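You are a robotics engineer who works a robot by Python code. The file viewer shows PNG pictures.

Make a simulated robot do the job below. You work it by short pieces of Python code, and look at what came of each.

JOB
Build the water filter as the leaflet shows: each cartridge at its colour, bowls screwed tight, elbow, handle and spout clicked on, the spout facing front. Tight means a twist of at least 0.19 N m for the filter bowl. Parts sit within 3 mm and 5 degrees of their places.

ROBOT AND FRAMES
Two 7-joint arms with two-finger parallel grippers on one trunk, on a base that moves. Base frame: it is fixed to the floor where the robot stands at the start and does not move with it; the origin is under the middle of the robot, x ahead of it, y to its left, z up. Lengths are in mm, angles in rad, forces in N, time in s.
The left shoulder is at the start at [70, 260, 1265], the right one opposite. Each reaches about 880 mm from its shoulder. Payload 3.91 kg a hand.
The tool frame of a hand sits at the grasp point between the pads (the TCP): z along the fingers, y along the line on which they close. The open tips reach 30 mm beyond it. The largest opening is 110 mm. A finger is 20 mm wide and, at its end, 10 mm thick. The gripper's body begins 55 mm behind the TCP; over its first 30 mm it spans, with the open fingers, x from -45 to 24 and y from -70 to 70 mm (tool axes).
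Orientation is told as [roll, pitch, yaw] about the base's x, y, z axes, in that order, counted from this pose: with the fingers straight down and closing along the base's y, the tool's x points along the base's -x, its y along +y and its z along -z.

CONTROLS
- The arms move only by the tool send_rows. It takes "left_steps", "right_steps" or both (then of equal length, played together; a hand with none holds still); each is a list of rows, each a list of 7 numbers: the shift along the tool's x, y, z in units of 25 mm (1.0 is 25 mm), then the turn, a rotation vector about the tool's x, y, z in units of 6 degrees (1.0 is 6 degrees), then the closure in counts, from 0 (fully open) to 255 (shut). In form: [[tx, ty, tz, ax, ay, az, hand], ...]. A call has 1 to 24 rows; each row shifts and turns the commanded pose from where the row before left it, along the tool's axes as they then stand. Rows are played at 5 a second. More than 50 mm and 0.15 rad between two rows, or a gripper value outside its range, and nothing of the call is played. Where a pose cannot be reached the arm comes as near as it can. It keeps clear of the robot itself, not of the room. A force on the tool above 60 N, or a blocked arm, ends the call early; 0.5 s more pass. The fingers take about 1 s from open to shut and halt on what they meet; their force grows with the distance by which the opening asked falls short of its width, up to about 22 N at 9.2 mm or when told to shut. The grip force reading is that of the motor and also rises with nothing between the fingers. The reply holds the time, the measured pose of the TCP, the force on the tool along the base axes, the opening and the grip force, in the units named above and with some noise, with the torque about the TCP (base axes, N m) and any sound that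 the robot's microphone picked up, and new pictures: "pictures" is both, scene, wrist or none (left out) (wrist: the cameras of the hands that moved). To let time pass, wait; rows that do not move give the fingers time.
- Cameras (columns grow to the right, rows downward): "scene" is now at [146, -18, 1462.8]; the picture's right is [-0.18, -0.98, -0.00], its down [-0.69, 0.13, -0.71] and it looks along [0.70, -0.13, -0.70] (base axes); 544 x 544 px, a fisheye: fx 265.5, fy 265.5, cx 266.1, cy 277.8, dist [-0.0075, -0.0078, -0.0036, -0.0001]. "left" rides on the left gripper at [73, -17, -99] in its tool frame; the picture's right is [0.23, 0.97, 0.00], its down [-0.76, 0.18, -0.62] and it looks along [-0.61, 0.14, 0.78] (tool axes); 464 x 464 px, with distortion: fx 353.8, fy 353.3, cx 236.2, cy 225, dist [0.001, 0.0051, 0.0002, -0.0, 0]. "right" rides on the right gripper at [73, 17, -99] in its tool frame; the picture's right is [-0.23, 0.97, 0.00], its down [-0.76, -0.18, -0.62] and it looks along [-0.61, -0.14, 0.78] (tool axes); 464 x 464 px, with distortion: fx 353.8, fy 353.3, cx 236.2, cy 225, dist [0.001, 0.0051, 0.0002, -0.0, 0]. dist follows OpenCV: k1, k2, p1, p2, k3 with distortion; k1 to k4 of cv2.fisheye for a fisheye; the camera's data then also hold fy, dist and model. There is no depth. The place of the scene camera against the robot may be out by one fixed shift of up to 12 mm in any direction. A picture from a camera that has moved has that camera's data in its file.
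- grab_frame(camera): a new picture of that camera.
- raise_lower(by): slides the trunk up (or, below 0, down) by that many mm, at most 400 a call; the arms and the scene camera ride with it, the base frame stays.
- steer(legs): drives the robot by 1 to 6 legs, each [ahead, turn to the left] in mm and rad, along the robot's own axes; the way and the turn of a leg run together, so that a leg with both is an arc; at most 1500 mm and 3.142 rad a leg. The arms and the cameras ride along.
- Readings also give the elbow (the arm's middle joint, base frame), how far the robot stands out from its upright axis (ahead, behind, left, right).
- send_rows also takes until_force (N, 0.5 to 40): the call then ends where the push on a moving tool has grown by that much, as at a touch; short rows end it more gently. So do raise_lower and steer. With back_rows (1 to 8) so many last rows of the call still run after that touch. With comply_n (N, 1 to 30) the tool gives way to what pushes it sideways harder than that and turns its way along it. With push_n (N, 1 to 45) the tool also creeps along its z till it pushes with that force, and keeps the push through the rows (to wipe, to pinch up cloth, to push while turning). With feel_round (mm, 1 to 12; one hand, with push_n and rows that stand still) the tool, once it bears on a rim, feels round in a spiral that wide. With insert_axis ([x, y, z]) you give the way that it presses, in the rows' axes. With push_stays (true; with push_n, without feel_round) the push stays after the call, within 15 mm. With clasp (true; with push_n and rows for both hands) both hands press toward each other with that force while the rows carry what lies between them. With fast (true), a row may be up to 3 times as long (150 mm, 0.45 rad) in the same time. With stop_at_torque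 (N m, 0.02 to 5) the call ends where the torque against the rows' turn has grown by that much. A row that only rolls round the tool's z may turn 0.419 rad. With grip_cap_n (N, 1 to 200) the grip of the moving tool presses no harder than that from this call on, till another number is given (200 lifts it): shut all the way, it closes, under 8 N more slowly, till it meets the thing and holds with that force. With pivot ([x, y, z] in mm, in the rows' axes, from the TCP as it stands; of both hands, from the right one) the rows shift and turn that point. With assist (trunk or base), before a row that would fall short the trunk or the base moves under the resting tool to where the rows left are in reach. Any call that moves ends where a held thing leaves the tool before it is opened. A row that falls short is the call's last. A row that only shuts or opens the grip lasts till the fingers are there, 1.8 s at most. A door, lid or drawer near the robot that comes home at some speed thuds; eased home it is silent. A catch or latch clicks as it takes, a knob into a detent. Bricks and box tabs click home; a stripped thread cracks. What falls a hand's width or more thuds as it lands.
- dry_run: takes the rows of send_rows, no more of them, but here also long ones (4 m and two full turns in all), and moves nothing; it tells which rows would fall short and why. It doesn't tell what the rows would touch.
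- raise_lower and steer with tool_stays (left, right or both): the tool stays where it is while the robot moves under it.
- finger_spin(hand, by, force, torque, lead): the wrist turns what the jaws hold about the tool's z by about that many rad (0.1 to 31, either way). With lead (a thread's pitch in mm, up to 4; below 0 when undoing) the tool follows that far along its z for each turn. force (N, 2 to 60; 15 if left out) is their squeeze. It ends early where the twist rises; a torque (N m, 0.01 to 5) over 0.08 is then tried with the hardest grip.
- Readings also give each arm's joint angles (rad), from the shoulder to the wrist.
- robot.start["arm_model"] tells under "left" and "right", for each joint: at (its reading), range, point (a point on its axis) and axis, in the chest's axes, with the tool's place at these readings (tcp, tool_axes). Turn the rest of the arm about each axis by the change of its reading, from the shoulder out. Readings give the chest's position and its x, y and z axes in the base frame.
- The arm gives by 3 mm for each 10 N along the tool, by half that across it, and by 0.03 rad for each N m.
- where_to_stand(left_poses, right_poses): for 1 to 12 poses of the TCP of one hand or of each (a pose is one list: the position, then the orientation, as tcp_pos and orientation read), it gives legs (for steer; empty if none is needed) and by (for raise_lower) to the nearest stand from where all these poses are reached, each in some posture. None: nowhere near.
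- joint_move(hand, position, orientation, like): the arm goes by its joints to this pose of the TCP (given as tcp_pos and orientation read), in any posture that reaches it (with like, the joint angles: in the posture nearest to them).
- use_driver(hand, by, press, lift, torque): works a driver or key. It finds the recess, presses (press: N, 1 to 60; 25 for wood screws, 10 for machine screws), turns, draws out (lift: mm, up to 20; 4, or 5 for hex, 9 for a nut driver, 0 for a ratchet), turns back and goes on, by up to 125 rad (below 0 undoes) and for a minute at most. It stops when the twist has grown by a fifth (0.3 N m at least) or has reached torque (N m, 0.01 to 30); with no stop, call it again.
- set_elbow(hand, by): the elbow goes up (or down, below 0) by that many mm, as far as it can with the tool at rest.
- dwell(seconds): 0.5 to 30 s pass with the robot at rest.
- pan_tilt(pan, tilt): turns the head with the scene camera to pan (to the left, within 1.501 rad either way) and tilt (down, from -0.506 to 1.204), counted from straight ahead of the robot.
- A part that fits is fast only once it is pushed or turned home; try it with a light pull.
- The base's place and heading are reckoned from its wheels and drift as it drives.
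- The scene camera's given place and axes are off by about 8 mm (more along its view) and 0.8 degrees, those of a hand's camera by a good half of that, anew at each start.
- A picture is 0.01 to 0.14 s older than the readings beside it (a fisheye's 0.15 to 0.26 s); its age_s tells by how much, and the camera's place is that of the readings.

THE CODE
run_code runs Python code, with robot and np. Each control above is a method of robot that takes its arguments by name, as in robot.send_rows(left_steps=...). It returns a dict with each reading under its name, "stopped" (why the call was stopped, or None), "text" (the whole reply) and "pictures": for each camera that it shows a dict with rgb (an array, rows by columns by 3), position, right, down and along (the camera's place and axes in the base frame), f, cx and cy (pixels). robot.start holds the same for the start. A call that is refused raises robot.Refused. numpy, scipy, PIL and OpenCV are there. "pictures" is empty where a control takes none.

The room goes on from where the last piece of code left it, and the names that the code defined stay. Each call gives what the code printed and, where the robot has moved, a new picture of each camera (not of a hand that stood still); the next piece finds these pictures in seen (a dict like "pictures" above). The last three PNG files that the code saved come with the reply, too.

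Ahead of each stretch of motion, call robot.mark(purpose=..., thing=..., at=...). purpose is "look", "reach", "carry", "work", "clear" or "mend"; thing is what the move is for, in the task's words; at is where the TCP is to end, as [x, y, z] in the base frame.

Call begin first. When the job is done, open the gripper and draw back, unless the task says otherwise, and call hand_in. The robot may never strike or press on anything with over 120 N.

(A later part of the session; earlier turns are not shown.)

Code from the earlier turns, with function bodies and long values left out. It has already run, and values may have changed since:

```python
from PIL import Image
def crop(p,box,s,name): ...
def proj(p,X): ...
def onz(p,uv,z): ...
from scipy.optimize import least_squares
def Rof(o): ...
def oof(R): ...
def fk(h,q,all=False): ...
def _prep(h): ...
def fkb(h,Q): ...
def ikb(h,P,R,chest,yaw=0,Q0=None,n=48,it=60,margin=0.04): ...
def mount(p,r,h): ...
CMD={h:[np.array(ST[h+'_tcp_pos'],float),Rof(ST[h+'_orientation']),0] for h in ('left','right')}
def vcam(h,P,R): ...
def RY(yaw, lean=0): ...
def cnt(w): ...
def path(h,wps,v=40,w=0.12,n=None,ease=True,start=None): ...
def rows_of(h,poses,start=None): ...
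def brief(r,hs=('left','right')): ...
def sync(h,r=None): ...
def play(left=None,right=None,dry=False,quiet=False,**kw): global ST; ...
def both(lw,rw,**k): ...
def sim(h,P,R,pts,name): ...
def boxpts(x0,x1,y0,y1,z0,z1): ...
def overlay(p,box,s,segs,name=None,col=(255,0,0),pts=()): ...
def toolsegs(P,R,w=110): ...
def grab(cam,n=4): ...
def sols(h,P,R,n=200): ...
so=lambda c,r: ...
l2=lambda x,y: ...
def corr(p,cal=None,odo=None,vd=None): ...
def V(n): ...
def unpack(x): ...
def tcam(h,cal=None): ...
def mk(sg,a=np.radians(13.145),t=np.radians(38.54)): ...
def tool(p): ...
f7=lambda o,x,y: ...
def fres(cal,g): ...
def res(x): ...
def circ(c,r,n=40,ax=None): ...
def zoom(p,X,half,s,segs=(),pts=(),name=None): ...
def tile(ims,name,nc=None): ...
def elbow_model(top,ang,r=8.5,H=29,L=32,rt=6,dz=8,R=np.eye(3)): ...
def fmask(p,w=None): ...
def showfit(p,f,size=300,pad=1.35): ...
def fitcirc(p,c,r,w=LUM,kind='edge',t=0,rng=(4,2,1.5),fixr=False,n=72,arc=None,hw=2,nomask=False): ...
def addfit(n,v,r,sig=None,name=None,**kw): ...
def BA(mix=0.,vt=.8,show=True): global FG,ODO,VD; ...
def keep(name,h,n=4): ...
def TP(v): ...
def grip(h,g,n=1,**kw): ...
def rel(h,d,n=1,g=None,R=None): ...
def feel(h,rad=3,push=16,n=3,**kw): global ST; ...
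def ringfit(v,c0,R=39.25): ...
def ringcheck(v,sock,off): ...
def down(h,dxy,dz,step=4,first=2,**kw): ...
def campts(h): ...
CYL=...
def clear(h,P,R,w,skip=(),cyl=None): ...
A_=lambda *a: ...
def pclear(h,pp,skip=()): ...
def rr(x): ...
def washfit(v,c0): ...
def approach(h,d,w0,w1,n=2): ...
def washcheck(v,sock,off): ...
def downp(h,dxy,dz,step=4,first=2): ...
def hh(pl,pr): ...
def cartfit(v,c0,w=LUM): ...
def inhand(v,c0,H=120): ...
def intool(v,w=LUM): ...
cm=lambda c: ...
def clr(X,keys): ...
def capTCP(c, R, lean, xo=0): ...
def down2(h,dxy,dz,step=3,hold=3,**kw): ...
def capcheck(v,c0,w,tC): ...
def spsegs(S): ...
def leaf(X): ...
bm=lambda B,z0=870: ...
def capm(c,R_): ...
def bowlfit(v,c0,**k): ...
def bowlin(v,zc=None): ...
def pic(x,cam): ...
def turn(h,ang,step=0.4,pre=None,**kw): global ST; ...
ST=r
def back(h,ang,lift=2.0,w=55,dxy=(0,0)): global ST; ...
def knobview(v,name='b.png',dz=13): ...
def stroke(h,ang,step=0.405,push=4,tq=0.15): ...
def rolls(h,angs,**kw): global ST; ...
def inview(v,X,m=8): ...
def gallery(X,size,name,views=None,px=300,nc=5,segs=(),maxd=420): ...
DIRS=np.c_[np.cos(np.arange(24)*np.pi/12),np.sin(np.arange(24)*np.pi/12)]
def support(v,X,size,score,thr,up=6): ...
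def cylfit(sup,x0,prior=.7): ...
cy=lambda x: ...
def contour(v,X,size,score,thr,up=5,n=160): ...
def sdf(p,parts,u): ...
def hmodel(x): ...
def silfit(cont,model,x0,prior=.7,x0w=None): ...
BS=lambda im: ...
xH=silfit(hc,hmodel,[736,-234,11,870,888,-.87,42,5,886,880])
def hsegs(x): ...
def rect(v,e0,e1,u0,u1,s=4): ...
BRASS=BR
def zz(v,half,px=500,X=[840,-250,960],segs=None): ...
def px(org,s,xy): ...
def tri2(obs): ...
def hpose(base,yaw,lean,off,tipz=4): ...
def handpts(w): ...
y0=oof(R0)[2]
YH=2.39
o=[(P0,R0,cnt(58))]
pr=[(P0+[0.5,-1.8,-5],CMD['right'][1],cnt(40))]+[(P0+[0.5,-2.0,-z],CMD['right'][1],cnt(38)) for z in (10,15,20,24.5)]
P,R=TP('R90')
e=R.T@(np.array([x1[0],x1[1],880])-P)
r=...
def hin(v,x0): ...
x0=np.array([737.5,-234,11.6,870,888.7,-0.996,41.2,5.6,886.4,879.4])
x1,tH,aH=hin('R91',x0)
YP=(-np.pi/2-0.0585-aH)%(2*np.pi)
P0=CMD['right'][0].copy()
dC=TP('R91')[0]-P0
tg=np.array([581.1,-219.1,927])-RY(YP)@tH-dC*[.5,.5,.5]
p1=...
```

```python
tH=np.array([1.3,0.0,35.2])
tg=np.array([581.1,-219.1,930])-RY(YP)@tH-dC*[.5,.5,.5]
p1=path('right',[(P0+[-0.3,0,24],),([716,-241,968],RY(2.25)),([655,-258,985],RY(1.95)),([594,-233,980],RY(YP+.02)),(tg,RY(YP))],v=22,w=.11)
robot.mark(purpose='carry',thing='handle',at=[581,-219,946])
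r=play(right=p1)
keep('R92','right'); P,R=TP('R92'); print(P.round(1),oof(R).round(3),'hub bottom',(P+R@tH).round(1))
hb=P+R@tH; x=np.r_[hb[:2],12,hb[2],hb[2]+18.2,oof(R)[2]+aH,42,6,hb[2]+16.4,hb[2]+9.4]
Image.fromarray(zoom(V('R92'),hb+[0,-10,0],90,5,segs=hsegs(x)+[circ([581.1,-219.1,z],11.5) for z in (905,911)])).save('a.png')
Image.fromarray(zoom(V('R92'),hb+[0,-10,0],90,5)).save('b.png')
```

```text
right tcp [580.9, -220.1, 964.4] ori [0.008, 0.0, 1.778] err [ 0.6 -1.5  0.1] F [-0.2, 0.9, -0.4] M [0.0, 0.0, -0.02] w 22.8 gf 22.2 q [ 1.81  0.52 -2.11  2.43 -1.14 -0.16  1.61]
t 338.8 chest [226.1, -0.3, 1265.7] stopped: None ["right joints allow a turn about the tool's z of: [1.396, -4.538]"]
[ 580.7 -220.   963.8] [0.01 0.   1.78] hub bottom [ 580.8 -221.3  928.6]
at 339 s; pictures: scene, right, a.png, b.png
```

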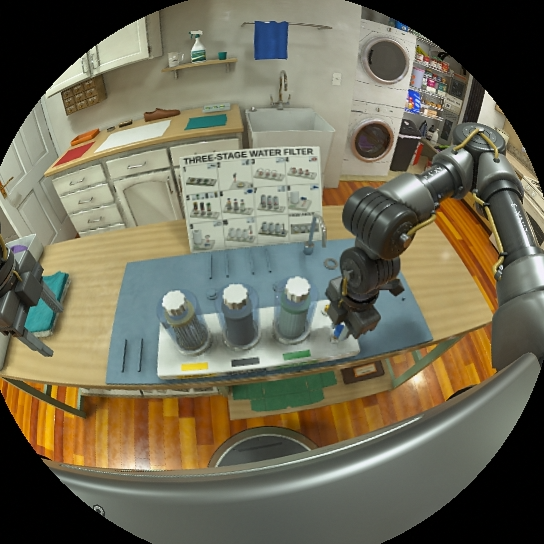

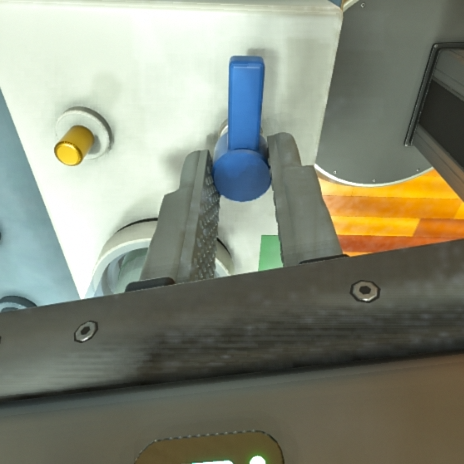

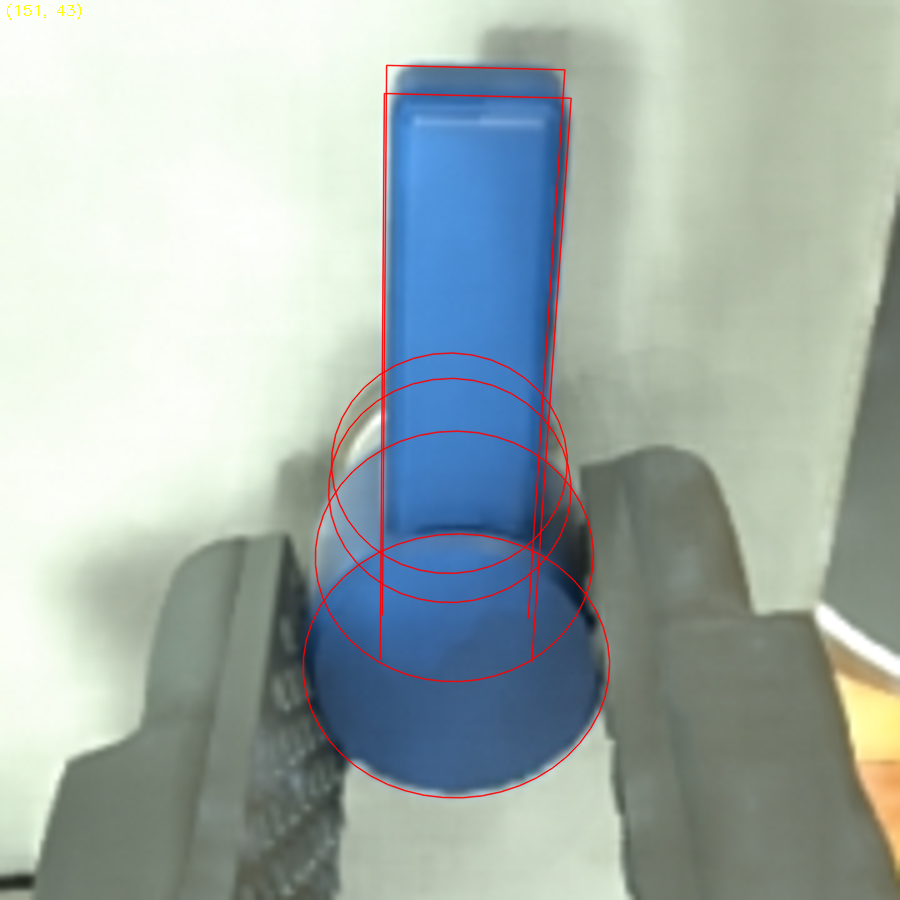

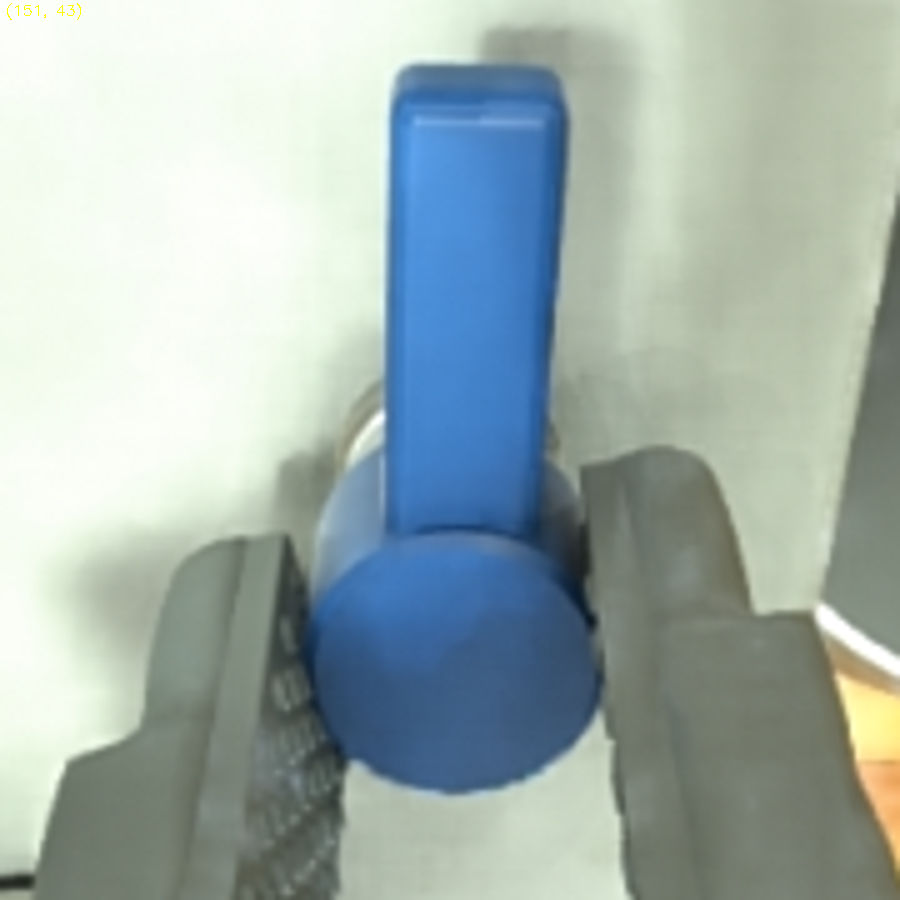

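```python
p=V('R92'); sp=support('R92',[656,-223,920],22,BRASS,.42)
def one(x):
    X=np.vstack([circ([x[0],x[1],z],x[2],48) for z in (911.3,x[3])]); return (proj(p,X)@DIRS.T).max(0)-sp
s=least_squares(one,[656,-223,5.8,929]); print(s.x.round(2),np.abs(s.fun).max().round(2))
# plate edges
def edgeline(p,a,b,z,w=(1,1,1),rng=5,n=30):
    from scipy.ndimage import map_coordinates,gaussian_filter
    I=gaussian_filter(p['rgb'].astype(float)@np.array(w,float),.6); a=np.array(a,float); b=np.array(b,float); t=(b-a)/np.linalg.norm(b-a); nr=np.array([-t[1],t[0]]); o=[]
    s=np.arange(-rng,rng,.1)
    for q in np.linspace(a,b,n):
        U=q+np.outer(s,nr); g=np.abs(np.gradient(map_coordinates(I,[U[:,1],U[:,0]],order=3,mode='nearest'))); o.append(onz(p,U[g.argmax()],z))
    o=np.array(o)[:,:2]; c=o.mean(0); vv=np.linalg.svd(o-c)[2]; return c.round(1),round(np.arctan2(vv[0,1],vv[0,0])%np.pi,4),np.abs((o-c)@vv[1]).max().round(2)
print('rear',edgeline(p,(4,102),(76,288),905,w=(1,0,0)), 'front',edgeline(p,(338,25),(316,160),905))
print('lever L',edgeline(p,(229.5,70),(228,145),P[2]-35.2+14,w=(1,0,0),rng=3),'R',edgeline(p,(264,70),(260,125),P[2]-35.2+15.5,w=(1,0,0),rng=3),'target',(np.pi/2-0.0585))
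```

```text
[ 655.86 -223.16    5.5   928.32] 0.44
rear (array([ 691.5, -182.1]), np.float64(1.516), np.float64(0.09)) front (array([ 541.4, -238. ]), np.float64(1.5194), np.float64(0.14))
lever L (array([ 585.4, -247.2]), np.float64(1.524), np.float64(0.1)) R (array([ 573.4, -251.2]), np.float64(1.5179), np.float64(0.1)) target 1.5122963267948966
at 339 s; pictures: none, as the robot has not moved
```

```python
P0=CMD['right'][0].copy(); RR=CMD['right'][1]; g=CMD['right'][2]
r=play(right=[(P0+[0.4,2.0,-2.5],RR,g),(P0+[0.4,2.0,-5.5],RR,g)])
def hchk(v):
    keep(v,'right'); P,R=TP(v); p=V(v); sp=support(v,[656,-223,920],22,BRASS,.42)
    s=least_squares(lambda x:(proj(p,np.vstack([circ([x[0],x[1],z],5.5,48) for z in (911.3,928.4)]))@DIRS.T).max(0)-sp,[656,-223.])
    hb=P+R@tH; e=hb[:2]-(s.x+[581.2-655.9,-219.0+223.2]); print('hub bottom',hb.round(1),'rear stem',s.x.round(1),'off pin',e.round(1)); return e
e=hchk('R93')
```

```text
right tcp [581.1, -217.9, 958.2] ori [-0.002, 0.0, 1.778] err [ 0.4 -1.3 -0.6] F [1.0, -0.2, -1.0] M [0.0, -0.01, 0.01] w 22.8 gf 22.6 q [ 1.79  0.51 -2.11  2.43 -1.14 -0.18  1.62]
t 339.6 chest [225.7, -0.6, 1265.7] stopped: None ["right joints allow a turn about the tool's z of: [1.396, -4.538]"]
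hub bottom [ 580.8 -219.1  923.2] rear stem [ 655.  -223.2] off pin [ 0.5 -0.1]
at 340 s; pictures: scene, right
```

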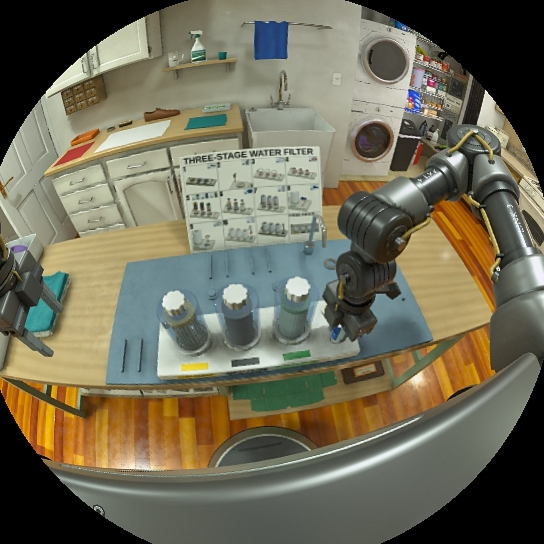

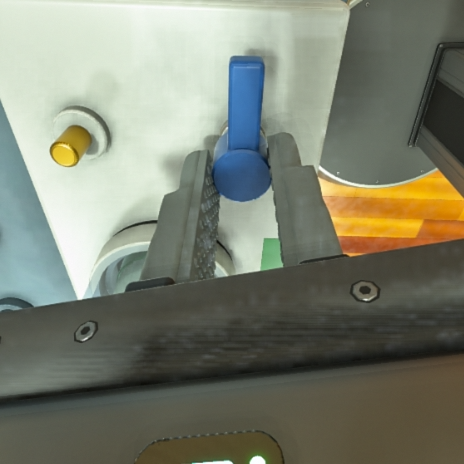

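```python
robot.mark(purpose='work',thing='handle',at=[581,-218,946])
r=down('right',(-0.2,0),14,step=2,first=2,until_force=5)
e=hchk('R94')
```

```text
right tcp [581.1, -217.5, 947.7] ori [0.001, 0.003, 1.775] err [ 0.6 -0.9  2.9] F [-1.8, -0.9, 1.4] M [-0.03, 0.02, -0.01] w 22.8 gf 21.5 q [ 1.76  0.5  -2.12  2.41 -1.14 -0.21  1.61]
t 341.8 chest [226.0, -0.2, 1266.1] stopped: stopped in row 7 (right hand): the force on the tool changed by as much as was asked; the commanded pose now lies on the row's line, as far along as the tool got ["right joints allow a turn about the tool's z of: [1.396, -4.538]", 'heard: snap', "stopped in row 7 (right hand): the force on the tool changed by as much as was asked; the commanded pose now lies on the row's line, as far along as the tool got"]
hub bottom [ 581.  -219.6  912.4] rear stem [ 656.  -223.4] off pin [-0.3 -0.3]
at 342 s; pictures: scene, right
```

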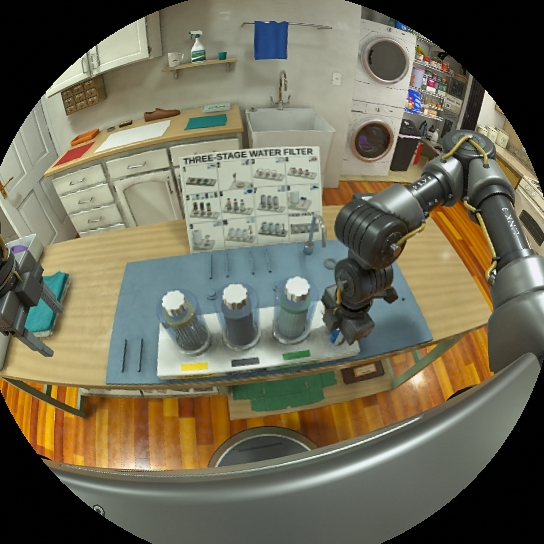

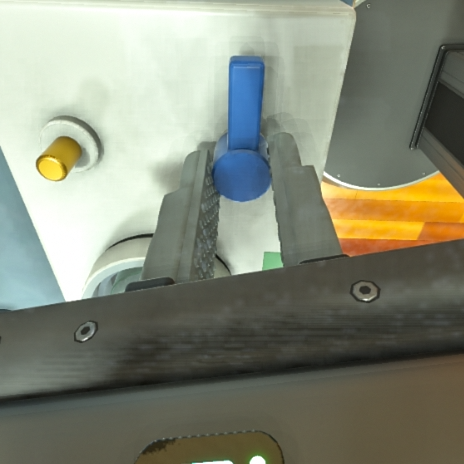

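```python
CYL['handle']=[581.1,-219.2,12,930]; CYL['lever']=(np.array([581,-219,924.]),np.array([578.7,-258,924.]),7)
CMD['right'][0]=TP('R94')[0].copy(); P0,R0,g0=CMD['right']
RG=RY(1.56,0.1); ringc=np.array([825.3,-303.7,872.5])
Pg=ringc+[0,0,-2.5+1.7]-30*RG[:,2]; print(Pg.round(1))
o=[(P0,R0,cnt(36))]
p1=path('right',[(P0+[0,-3,24],R0,cnt(38)),([625,-275,992],RY(1.68,.04),cnt(46)),([765,-335,970],RY(1.58,.09),cnt(56)),([820,-316,936],RG,cnt(56)),(Pg+[0,0,16],RG,cnt(56))],v=30,w=.11,start=o[0])
for p in p1: print(p[0].round(),clear('right',p[0],p[1],110*(1-p[2]/255)))
print(clear('right',Pg,RG,56))
play(right=o+p1,dry=True)
```

```text
[ 825.3 -306.7  901.6]
[ 581. -220.  966.] [(9, 'handle'), (12, 'bowlG'), (13, 'lever')]
[ 587. -232.  981.] [(19, 'bowlG'), (22, 'handle'), (22, 'lever')]
[ 606. -257.  989.] [(29, 'lever'), (35, 'handle'), (37, 'sstem')]
[ 628. -277.  992.] [(36, 'lever'), (48, 'sstem'), (52, 'handle')]
[ 651. -293.  991.] [(52, 'lever'), (62, 'sstem'), (69, 'handle')]
[ 677. -308.  988.] [(69, 'spout3'), (69, 'spout4'), (75, 'lever')]
[ 704. -320.  984.] [(57, 'spout3'), (57, 'spout4'), (68, 'spout2')]
[ 732. -330.  978.] [(56, 'spout3'), (57, 'spout4'), (60, 'spout2')]
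[ 758. -335.  972.] [(47, 'spout3'), (47, 'spout4'), (55, 'spout2')]
[ 783. -333.  963.] [(40, 'spout3'), (41, 'spout4'), (42, 'spout2')]
[ 809. -323.  949.] [(32, 'spout3'), (32, 'spout4'), (33, 'spout2')]
[ 823. -313.  929.] [(23, 'spout3'), (23, 'spout4'), (24, 'spout1')]
[ 825. -307.  918.] [(19, 'spout3'), (20, 'spout1'), (20, 'spout4')]
[(14, 'spout2'), (15, 'spout3'), (17, 'spout1')]
right 14 rows; every row is in reach
at 342 s; pictures: scene
```

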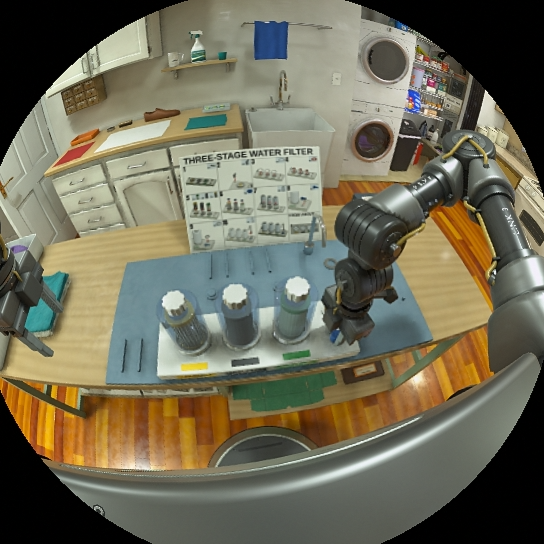

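```python
robot.mark(purpose='clear',thing='handle',at=[581,-222,972])
play(right=o+path('right',[(P0+[0,-2,22],R0,cnt(38))],v=12,start=o[0]),quiet=True)
keep('R95','right')
p1=path('right',[([625,-272,992],RY(1.68,.04),cnt(46)),([765,-335,970],RY(1.58,.09),cnt(56)),([820,-317,938],RG,cnt(56)),(Pg+[0,-1,16],RG,cnt(56))],v=28,w=.11)
robot.mark(purpose='reach',thing='ring',at=[825,-307,902])
r=play(right=p1)
keep('R96','right'); P,R=TP('R96'); print(P.round(1),oof(R).round(3))
x2=silfit({'R95':contour('R95',[580,-234,923],36,BS,.25)},hmodel,np.array([581.1,-219.2,11.5,911,929.3,-1.63,42,5.6,927.4,920.4]),prior=.02,x0w=np.array([0,0,3,3,3,0,1,1,3,3]))
p=V('R96'); f=fitcirc(p,[825.3,-303.7,874.7],13.05,w=[1,0,-1],rng=(7,3,2)); print(f['c'].round(1),f['r'],f['n'])
tile([zoom(V('R95'),[580,-234,923],100,3,segs=hsegs(x2)),showfit(p,f,600,2.2)],'a.png')
```

```text
right tcp [826.5, -306.9, 915.3] ori [0.0, -0.103, 1.564] err [ 1.2  0.8 -2.3] F [0.9, 0.0, 0.3] M [-0.04, 0.05, 0.01] w 56.1 gf 0.0 q [ 1.67  0.55 -2.14  1.35 -1.01  0.26  0.85]
t 346.4 chest [226.1, 0.2, 1263.7] stopped: None ["right joints allow a turn about the tool's z of: [2.269, -4.014]"]
[ 825.2 -306.8  915. ] [-0.   -0.1   1.56]
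[581.067, -217.186, 11.614, 923.858, 927.586, -1.622, 42.117, 5.478, 927.408, 920.398] {'R95': [-0.0, -0.0]}
[ 825.7 -305.1  874.7] 12.99523687747486 72
at 346 s; pictures: scene, right, a.png
```

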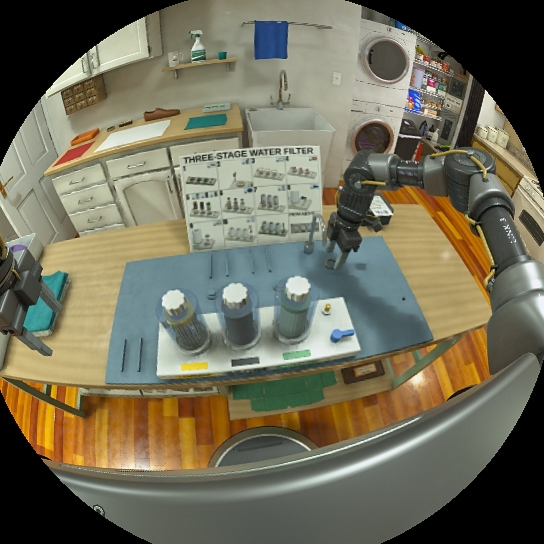

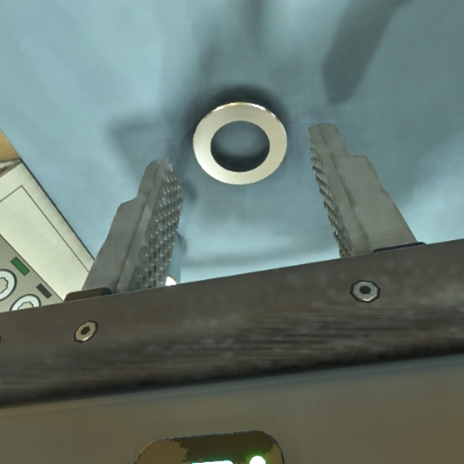

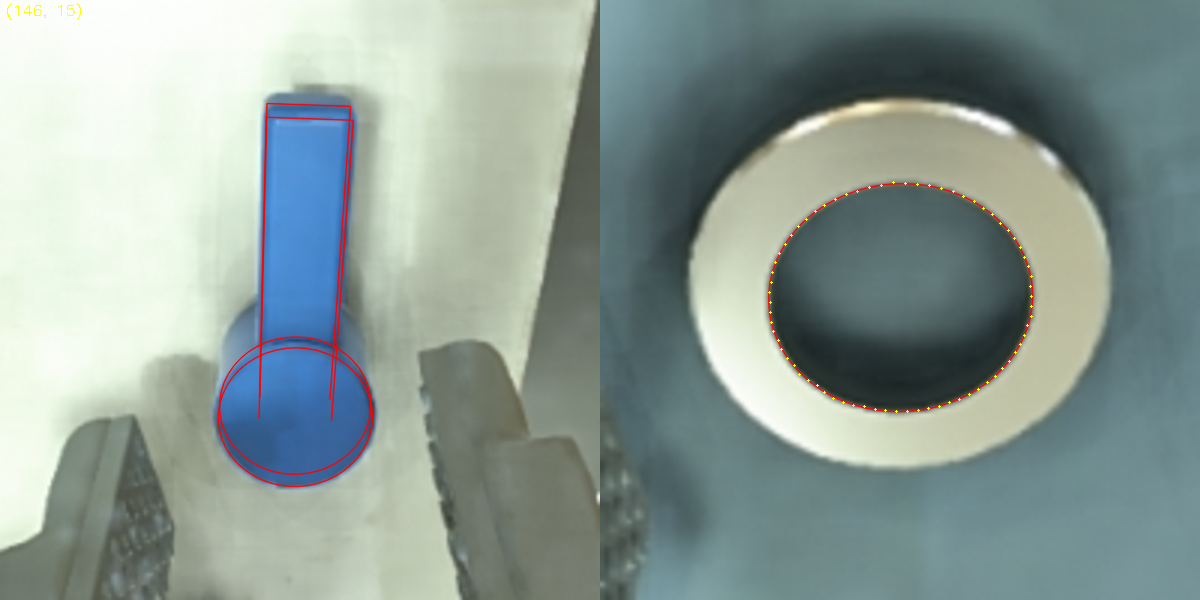

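```python
r=down('right',(0.3,-0.3),15.5,step=2.5,first=3,until_force=2.5)
keep('R97','right'); P,R=TP('R97'); print(P.round(1),'lowest tip corner',(P+R@[10,0,30]).round(1))
p=V('R97'); f=fitcirc(p,[825.6,-305,874.7],13.05,w=[1,0,-1],rng=(7,3,2)); print(f['c'].round(1),f['r'],f['n'],(R.T@(f['c']-P)).round(1))
```

```text
right tcp [826.1, -306.6, 901.1] ori [-0.002, -0.103, 1.564] err [ 0.5  1.4 -1. ] F [0.3, 0.1, -0.7] M [-0.03, 0.0, -0.01] w 56.1 gf 0.0 q [ 1.64  0.54 -2.14  1.32 -0.99  0.25  0.84]
t 347.9 chest [226.0, 0.3, 1263.6] stopped: None ["right joints allow a turn about the tool's z of: [2.443, -4.014]"]
[ 825.6 -306.6  900.5] lowest tip corner [ 825.6 -313.5  869.6]
[ 824.7 -304.9  874.7] 13.021854232651693 72 [ 0.9  0.9 25.8]
at 348 s; pictures: scene, right
```

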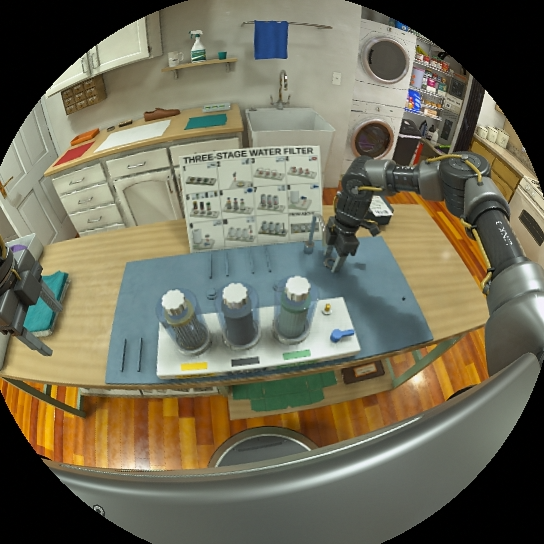

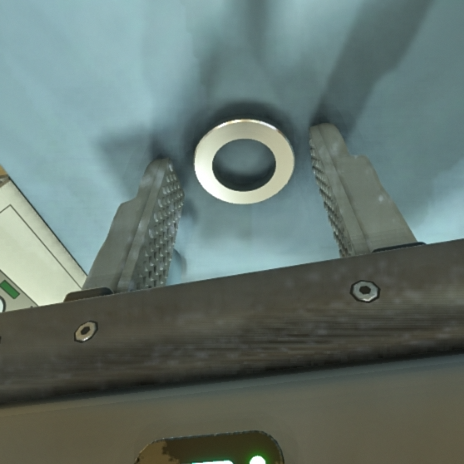

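```python
r=grip('right',cnt(35))
keep('R98','right')
def ringin(v,z=25.8):
    P,R=TP(v); p=V(v); c0=P+R@[0.9,0,z]
    f=fitcirc(p,c0,13.05,w=[1,0,-1],rng=(6,3,2)); f2=fitcirc(p,c0,21,w=[-1,0,1],rng=(6,3,2),arc=lambda D,f:np.abs(D@R[:,1])<.8)
    print('inner',(R.T@(f['c']-P)).round(2),round(f['r'],2),f['n'],round(f['rms'],2),'outer',(R.T@(f2['c']-P)).round(2),round(f2['r'],2),f2['n'])
    tile([showfit(p,f,500,2.4),showfit(p,f2,500,1.5)],'a.png'); return R.T@(f['c']-P)
tR=ringin('R98')
```

```text
right tcp [825.8, -306.4, 900.7] ori [-0.002, -0.103, 1.564] err [ 0.2  1.6 -1.4] F [-0.7, -0.8, 0.3] M [-0.01, 0.03, 0.0] w 41.2 gf 12.9 q [ 1.64  0.54 -2.14  1.32 -0.99  0.25  0.84]
t 349.1 chest [226.0, 0.3, 1263.7] stopped: None ["right joints allow a turn about the tool's z of: [2.443, -4.014]"]
inner [ 0.87  0.13 25.8 ] 13.06 71 0.11 outer [ 1.28  0.13 25.76] 21.02 39
at 349 s; pictures: scene, right, a.png
```

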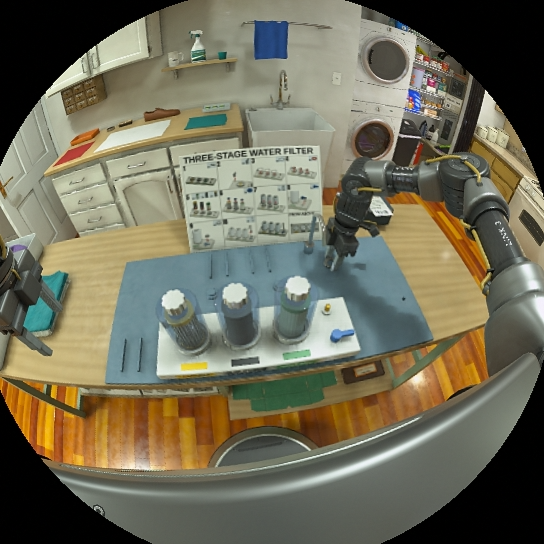

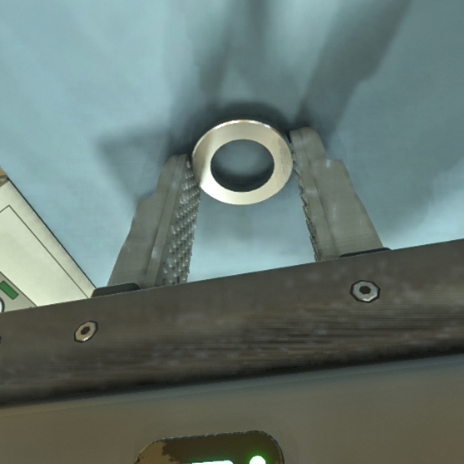

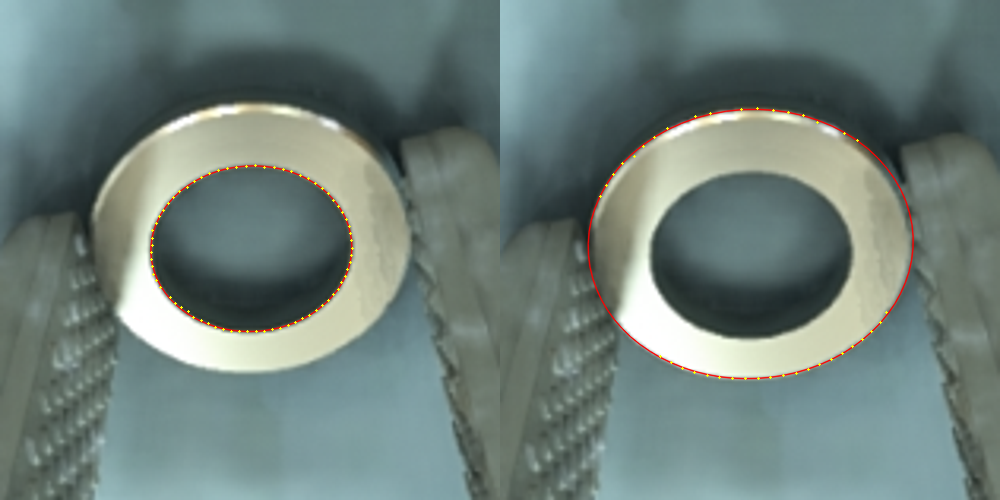

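```python
tR=np.array([1.05,0.1,25.8])
for y in (1.5,1.6,1.7,1.8,1.9):
    R=RY(y,.1); P=np.array([656,-223.1,910])-R@tR; print(y,clear('right',P,R,54,skip=('sstem',)),clear('right',P+[0,0,30],R,42,skip=('sstem',))[0])
RP=RY(1.7,.1); CMD['right'][0]=TP('R98')[0].copy(); P0=CMD['right'][0]
tg=np.array([656,-223.4,940])-RP@tR
p1=path('right',[(P0+[-1,-6,20],),([775,-322,962],RY(1.6,.1)),([690,-272,977],RY(1.68,.1)),([659,-231,972],RP),(tg,RP)],v=24,w=.1)
for p in p1: print(p[0].round(),clear('right',p[0],p[1],42))
play(right=p1,dry=True)
```

```text
1.5 [(14, 'bowlG'), (21, 'handle'), (26, 'lever')] (14, 'bowlG')
1.6 [(16, 'bowlG'), (21, 'handle'), (26, 'lever')] (16, 'bowlG')
1.7 [(18, 'bowlG'), (20, 'handle'), (25, 'lever')] (18, 'bowlG')
1.8 [(19, 'bowlG'), (20, 'handle'), (25, 'lever')] (19, 'bowlG')
1.9 [(19, 'bowlG'), (21, 'handle'), (26, 'lever')] (19, 'bowlG')
[ 825. -311.  914.] [(23, 'spout3'), (23, 'spout4'), (24, 'spout2')]
[ 819. -316.  932.] [(26, 'spout2'), (26, 'spout3'), (26, 'spout4')]
[ 801. -320.  949.] [(28, 'spout4'), (29, 'spout2'), (29, 'spout3')]
[ 780. -322.  960.] [(29, 'spout3'), (30, 'spout4'), (34, 'spout2')]
[ 761. -320.  966.] [(31, 'spout3'), (31, 'spout4'), (43, 'spout2')]
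[ 741. -311.  971.] [(35, 'spout3'), (37, 'spout4'), (39, 'spout2')]
[ 721. -298.  974.] [(28, 'spout3'), (28, 'spout4'), (41, 'spout2')]
[ 702. -283.  976.] [(35, 'spout3'), (35, 'spout4'), (49, 'sstem')]
[ 686. -268.  977.] [(35, 'sstem'), (48, 'spout3'), (48, 'spout4')]
[ 671. -250.  976.] [(21, 'sstem'), (44, 'bowlG'), (52, 'handle')]
[ 659. -232.  972.] [(19, 'sstem'), (25, 'bowlG'), (37, 'handle')]
[ 656. -225.  966.] [(16, 'sstem'), (18, 'bowlG'), (32, 'handle')]
right 12 rows; every row is in reach
at 349 s; pictures: scene
```

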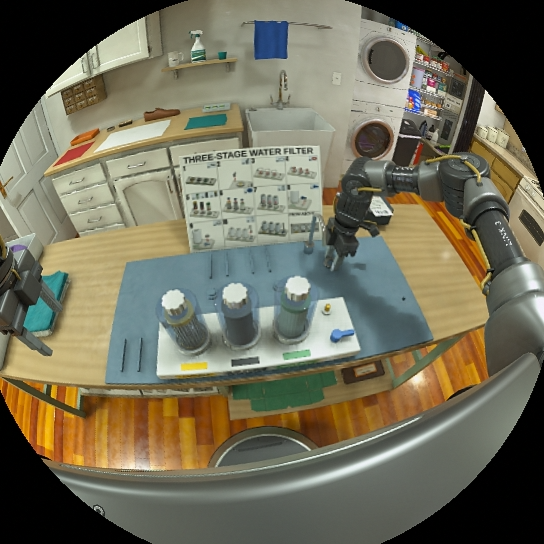

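```python
p1=path('right',[(P0+[-1,-6,20],),([775,-322,962],RY(1.6,.1)),([690,-272,978],RY(1.68,.1)),([658,-229,974],RP),(tg,RP)],v=24,w=.1)
p1+=[(tg-[0,0,z],RP,p1[-1][2]) for z in (4,10,16,19)]
robot.mark(purpose='carry',thing='ring',at=[656,-225,936])
r=play(right=p1)
keep('R99','right'); P,R=TP('R99'); tR2=ringin('R99'); print(P.round(1),'ring top',(P+R@tR2).round(1))
p=V('R99'); Image.fromarray(zoom(p,[656,-223,918],80,6,segs=[circ([656,-223.1,z],5.6) for z in (911.3,928.5)]+[circ([656,-223.1,911.3],12),circ(P+R@tR2,13.05)])).save('b.png')
```

```text
right tcp [657.4, -224.5, 947.6] ori [0.006, -0.101, 1.699] err [1.1 0.4 0.8] F [-0.9, 0.0, -0.5] M [-0.02, -0.01, 0.0] w 41.2 gf 13.1 q [ 1.76  0.63 -2.07  2.13 -1.06 -0.04  1.32]
t 352.8 chest [227.1, 0.2, 1262.3] stopped: None ["right joints allow a turn about the tool's z of: [1.571, -4.363]"]
inner [ 0.7   0.07 25.82] 13.26 70 0.22 outer [ 0.74 -0.1  25.82] 20.47 39
[ 656.7 -224.9  946.7] ring top [ 656.3 -222.9  921. ]
at 353 s; pictures: scene, right, a.png, b.png
```

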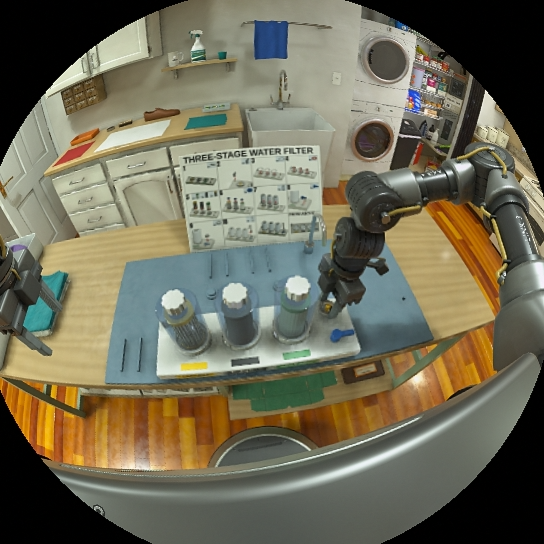

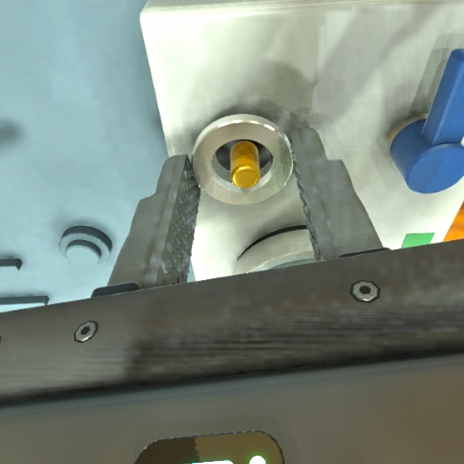

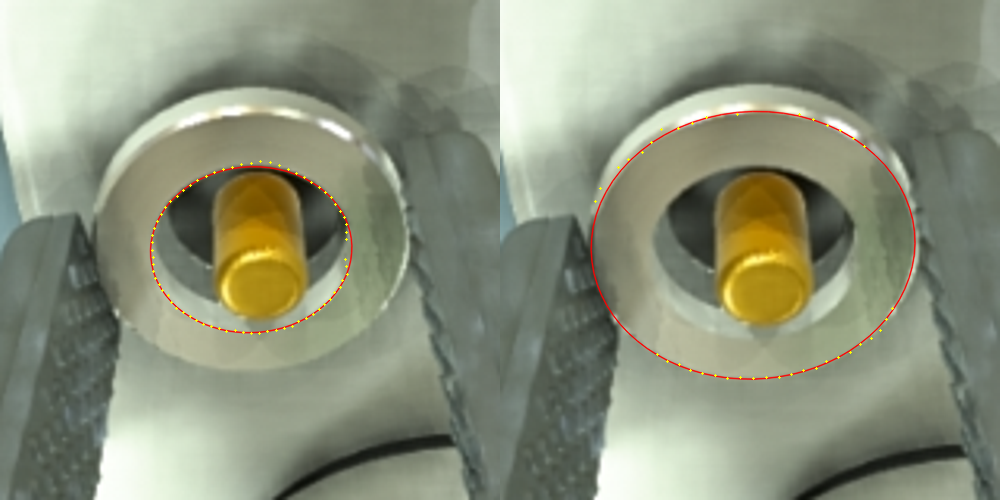

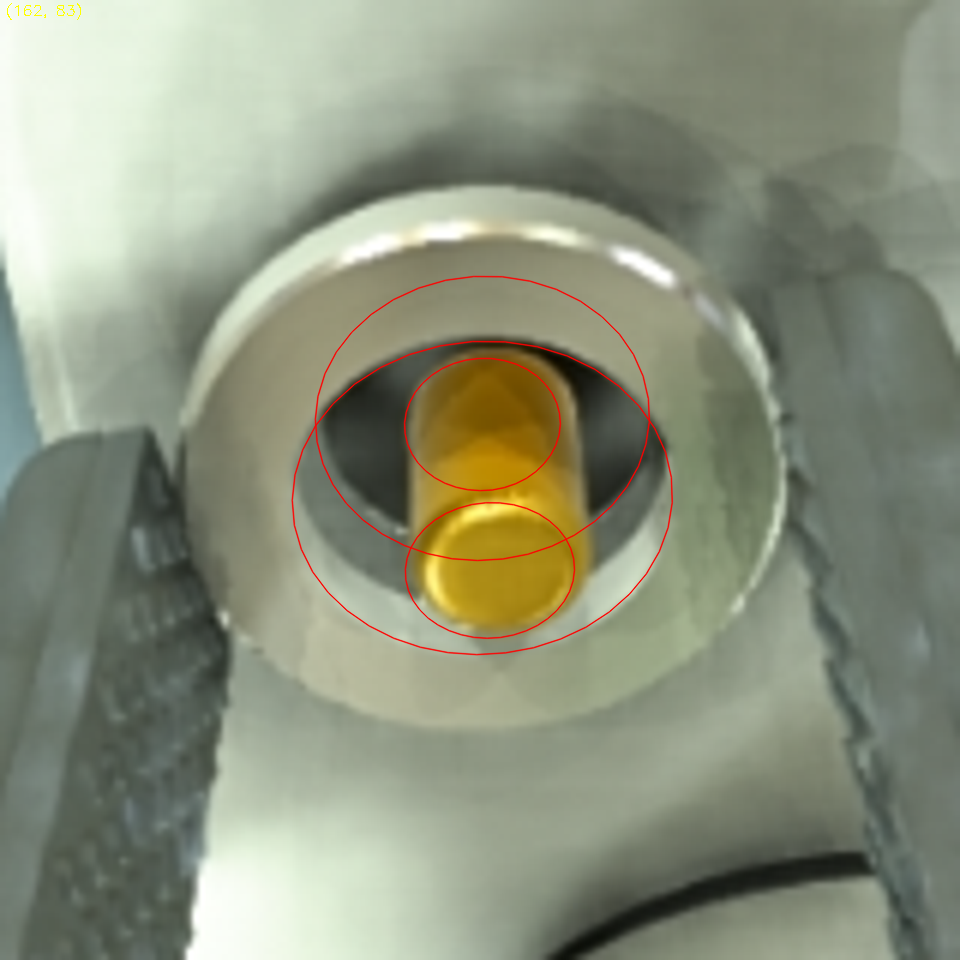

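```python
r=down2('right',(-0.9,-0.4),12.5,step=2,hold=3,until_force=2.5)
keep('R100','right'); P,R=TP('R100'); print(P.round(1),'ring top',(P+R@tR).round(1))
p=V('R100'); Image.fromarray(zoom(p,[656,-223,912],80,6,segs=[circ([656,-223.1,928.5],5.6),circ(P+R@tR,13.05)])).save('b.png')
```

```text
right tcp [656.3, -224.0, 936.0] ori [0.006, -0.101, 1.697] err [0.9 1.3 1.7] F [-0.2, -0.3, 0.4] M [0.02, 0.01, -0.01] w 41.2 gf 13.2 q [ 1.73  0.63 -2.07  2.12 -1.06 -0.07  1.31]
t 355.0 chest [227.2, 0.2, 1262.3] stopped: stopped in row 7 (right hand): the force on the tool changed by as much as was asked; the commanded pose now lies on the row's line, as far along as the tool got ["right joints allow a turn about the tool's z of: [1.571, -4.363]", "stopped in row 7 (right hand): the force on the tool changed by as much as was asked; the commanded pose now lies on the row's line, as far along as the tool got"]
[ 655.9 -224.4  936.1] ring top [ 655.5 -222.8  910.4]
at 355 s; pictures: scene, right, b.png
```

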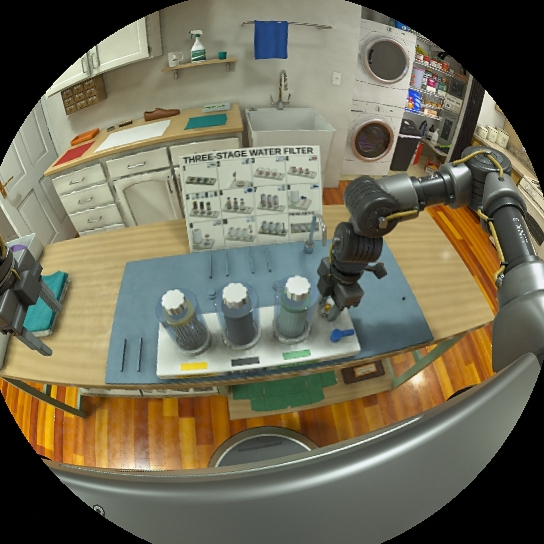

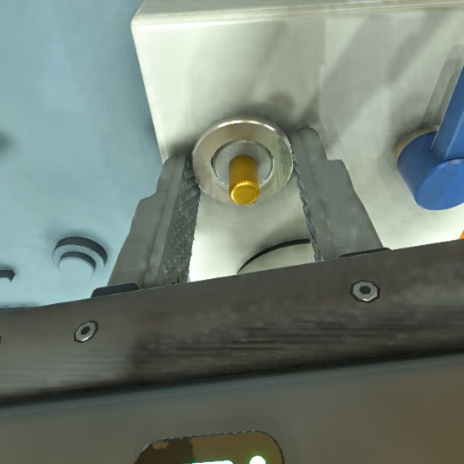

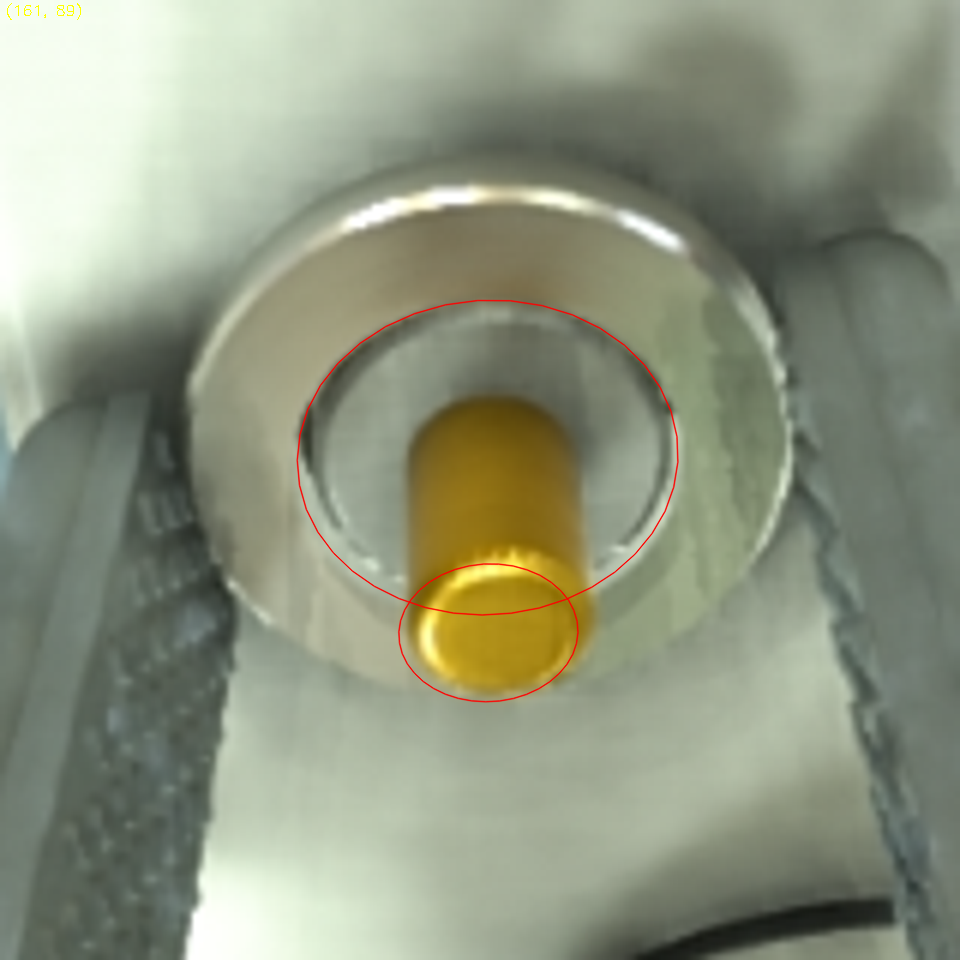

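```python
keep('S100','scene',10); ps=V('S100')
print('box',[onz(ps,u,870).round() for u in ((352,213),(365,229),(392,224))])
crop(ps,(290,180,410,280),8,'a.png')
CYL['ring']=[656,-223,21,910.5]
def gpose(base,yaw,l,hc=19,s=10):
    R=RY(yaw,l); return np.array(base,float)+[0,0,hc]+R[:,2]*(s-30),R
def lowest(P,R,w):
    X=np.vstack([handpts(w),campts('right')])@R.T+P; return round(X[:,2].min(),1),round(leaf(X).min())
for yaw in (1.3,1.4,1.5):
  for l in (.7,.75,.8):
    P,R=gpose([886,-250.7,870],yaw,l); P2,R2=gpose([656,-223,910.5],yaw,l)
    print(yaw,l,clear('right',P,R,46)[:2],lowest(P,R,46),clear('right',P2,R2,46,skip=('sstem','spout0','spout1','spout2','spout3','spout4','ring'))[:2])
ch=np.array(ST['chest position']); q=np.array(ST['right_joint angles'])
for nm,b in (('pick',[886,-250.7,870]),('place',[656,-223,910.5]),('hover',[656,-223,945])):
    P,R=gpose(b,1.5,.75); e,Q,pp_=ikb('right',P,R,ch,Q0=q); print(nm,e.round(1),Q.round(2),pp_[0].round()[3:].tolist())
```

```text
box [array([1046., -477.,  870.]), array([ 954., -486.,  870.]), array([ 967., -613.,  870.])]
1.3 0.7 [(8, 'hub'), (9, 'spout0')] (np.float64(874.9), 18) [(23, 'handle'), (28, 'lever')]
1.3 0.75 [(8, 'hub'), (14, 'spout0')] (np.float64(874.9), 18) [(23, 'handle'), (28, 'lever')]
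1.3 0.8 [(8, 'hub'), (17, 'spout0')] (np.float64(874.9), 18) [(23, 'handle'), (28, 'lever')]
1.4 0.7 [(8, 'hub'), (10, 'spout0')] (np.float64(874.9), 18) [(25, 'handle'), (29, 'lever')]
1.4 0.75 [(8, 'hub'), (14, 'spout0')] (np.float64(874.9), 17) [(25, 'handle'), (29, 'lever')]
1.4 0.8 [(8, 'hub'), (17, 'spout0')] (np.float64(874.9), 17) [(25, 'handle'), (29, 'lever')]
1.5 0.7 [(8, 'hub'), (10, 'spout0')] (np.float64(874.9), 17) [(26, 'handle'), (30, 'lever')]
1.5 0.75 [(8, 'hub'), (14, 'spout0')] (np.float64(874.9), 17) [(26, 'handle'), (30, 'lever')]
1.5 0.8 [(8, 'hub'), (17, 'spout0')] (np.float64(874.9), 17) [(26, 'handle'), (30, 'lever')]
pick [0.] [[ 1.43  0.56 -1.97  0.92 -0.63  0.81  0.74]] [[627.0, -438.0, 1204.0], [838.0, -397.0, 1110.0], [876.0, -393.0, 1043.0], [879.0, -356.0, 1002.0]]
place [0.] [[ 1.51  1.08 -1.97  2.07 -0.55  0.17  1.  ]] [[499.0, -580.0, 1238.0], [631.0, -411.0, 1144.0], [646.0, -366.0, 1083.0], [649.0, -328.0, 1043.0]]
hover [0.] [[ 1.59  1.11 -1.95  2.12 -0.6   0.2   1.07]] [[493.0, -585.0, 1255.0], [629.0, -411.0, 1178.0], [646.0, -366.0, 1118.0], [649.0, -328.0, 1077.0]]
at 355 s; pictures: a.png
```

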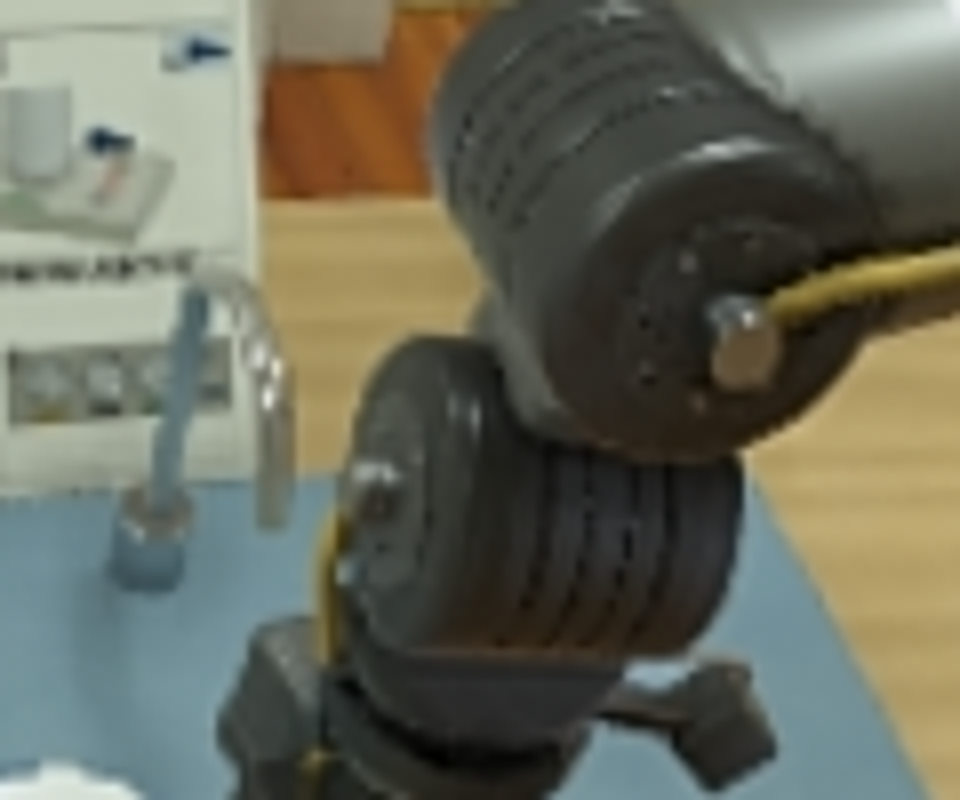

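```python
CMD['right'][0]=TP('R100')[0].copy(); P0,R0,g0=CMD['right']
YS=1.5; Pg,RS=gpose([886,-250.7,870],YS,.75); pre=Pg-32*RS[:,2]; print(Pg.round(1),pre.round(1))
o=[(P0+[0,0,0.5],R0,cnt(54))]
p0=path('right',[(P0+[0,-2,18],R0,cnt(54))],v=10,start=o[0])
p1=path('right',[([668,-250,978],RY(1.66,.22),cnt(52)),([745,-318,972],RY(1.58,.48),cnt(48)),([850,-322,955],RY(1.52,.7),cnt(46)),(pre-16*RS[:,2]+[-2,0,0],RS,cnt(46)),(pre,RS,cnt(46))],v=26,w=.1,start=p0[-1])
for p in p0+p1: print(p[0].round(),clear('right',p[0],p[1],110*(1-p[2]/255)),lowest(p[0],p[1],50))
play(right=o+p0+p1,dry=True)
```

```text
[ 885.  -264.3  903.6] [ 883.5 -286.1  927. ]
[ 656. -225.  942.] [(6, 'ring'), (18, 'bowlG'), (20, 'handle')] (np.float64(910.7), 233)
[ 656. -226.  950.] [(11, 'ring'), (19, 'bowlG'), (21, 'sstem')] (np.float64(919.2), 237)
[ 656. -226.  954.] [(14, 'ring'), (19, 'bowlG'), (20, 'sstem')] (np.float64(923.1), 239)
[ 660. -236.  968.] [(21, 'sstem'), (28, 'ring'), (31, 'handle')] (np.float64(936.4), 242)
[ 670. -253.  978.] [(26, 'sstem'), (39, 'ring'), (49, 'handle')] (np.float64(946.5), 238)
[ 685. -273.  977.] [(36, 'sstem'), (43, 'ring'), (51, 'spout3')] (np.float64(945.6), 224)
[ 704. -295.  976.] [(49, 'spout3'), (49, 'spout4'), (53, 'ring')] (np.float64(944.2), 206)
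[ 726. -311.  974.] [(54, 'spout4'), (59, 'spout3'), (64, 'spout2')] (np.float64(942.4), 186)
[ 747. -318.  972.] [(57, 'spout4'), (63, 'spout3'), (69, 'spout2')] (np.float64(940.6), 166)
[ 771. -320.  969.] [(60, 'spout4'), (61, 'spout3'), (62, 'spout2')] (np.float64(938.2), 144)
[ 798. -321.  966.] [(62, 'spout4'), (63, 'spout2'), (63, 'spout3')] (np.float64(935.0), 119)
[ 824. -322.  961.] [(47, 'spout0'), (56, 'hub'), (62, 'spout4')] (np.float64(931.0), 94)
[ 848. -322.  956.] [(41, 'spout0'), (48, 'hub'), (69, 'spout4')] (np.float64(926.2), 72)
[ 869. -312.  948.] [(31, 'spout0'), (37, 'hub'), (61, 'spout1')] (np.float64(918.9), 50)
[ 882. -294.  936.] [(21, 'hub'), (22, 'spout0'), (44, 'spout1')] (np.float64(907.1), 33)
[ 883. -286.  927.] [(12, 'hub'), (18, 'spout0'), (39, 'spout1')] (np.float64(898.3), 28)
right 17 rows; every row is in reach
at 355 s; pictures: scene
```

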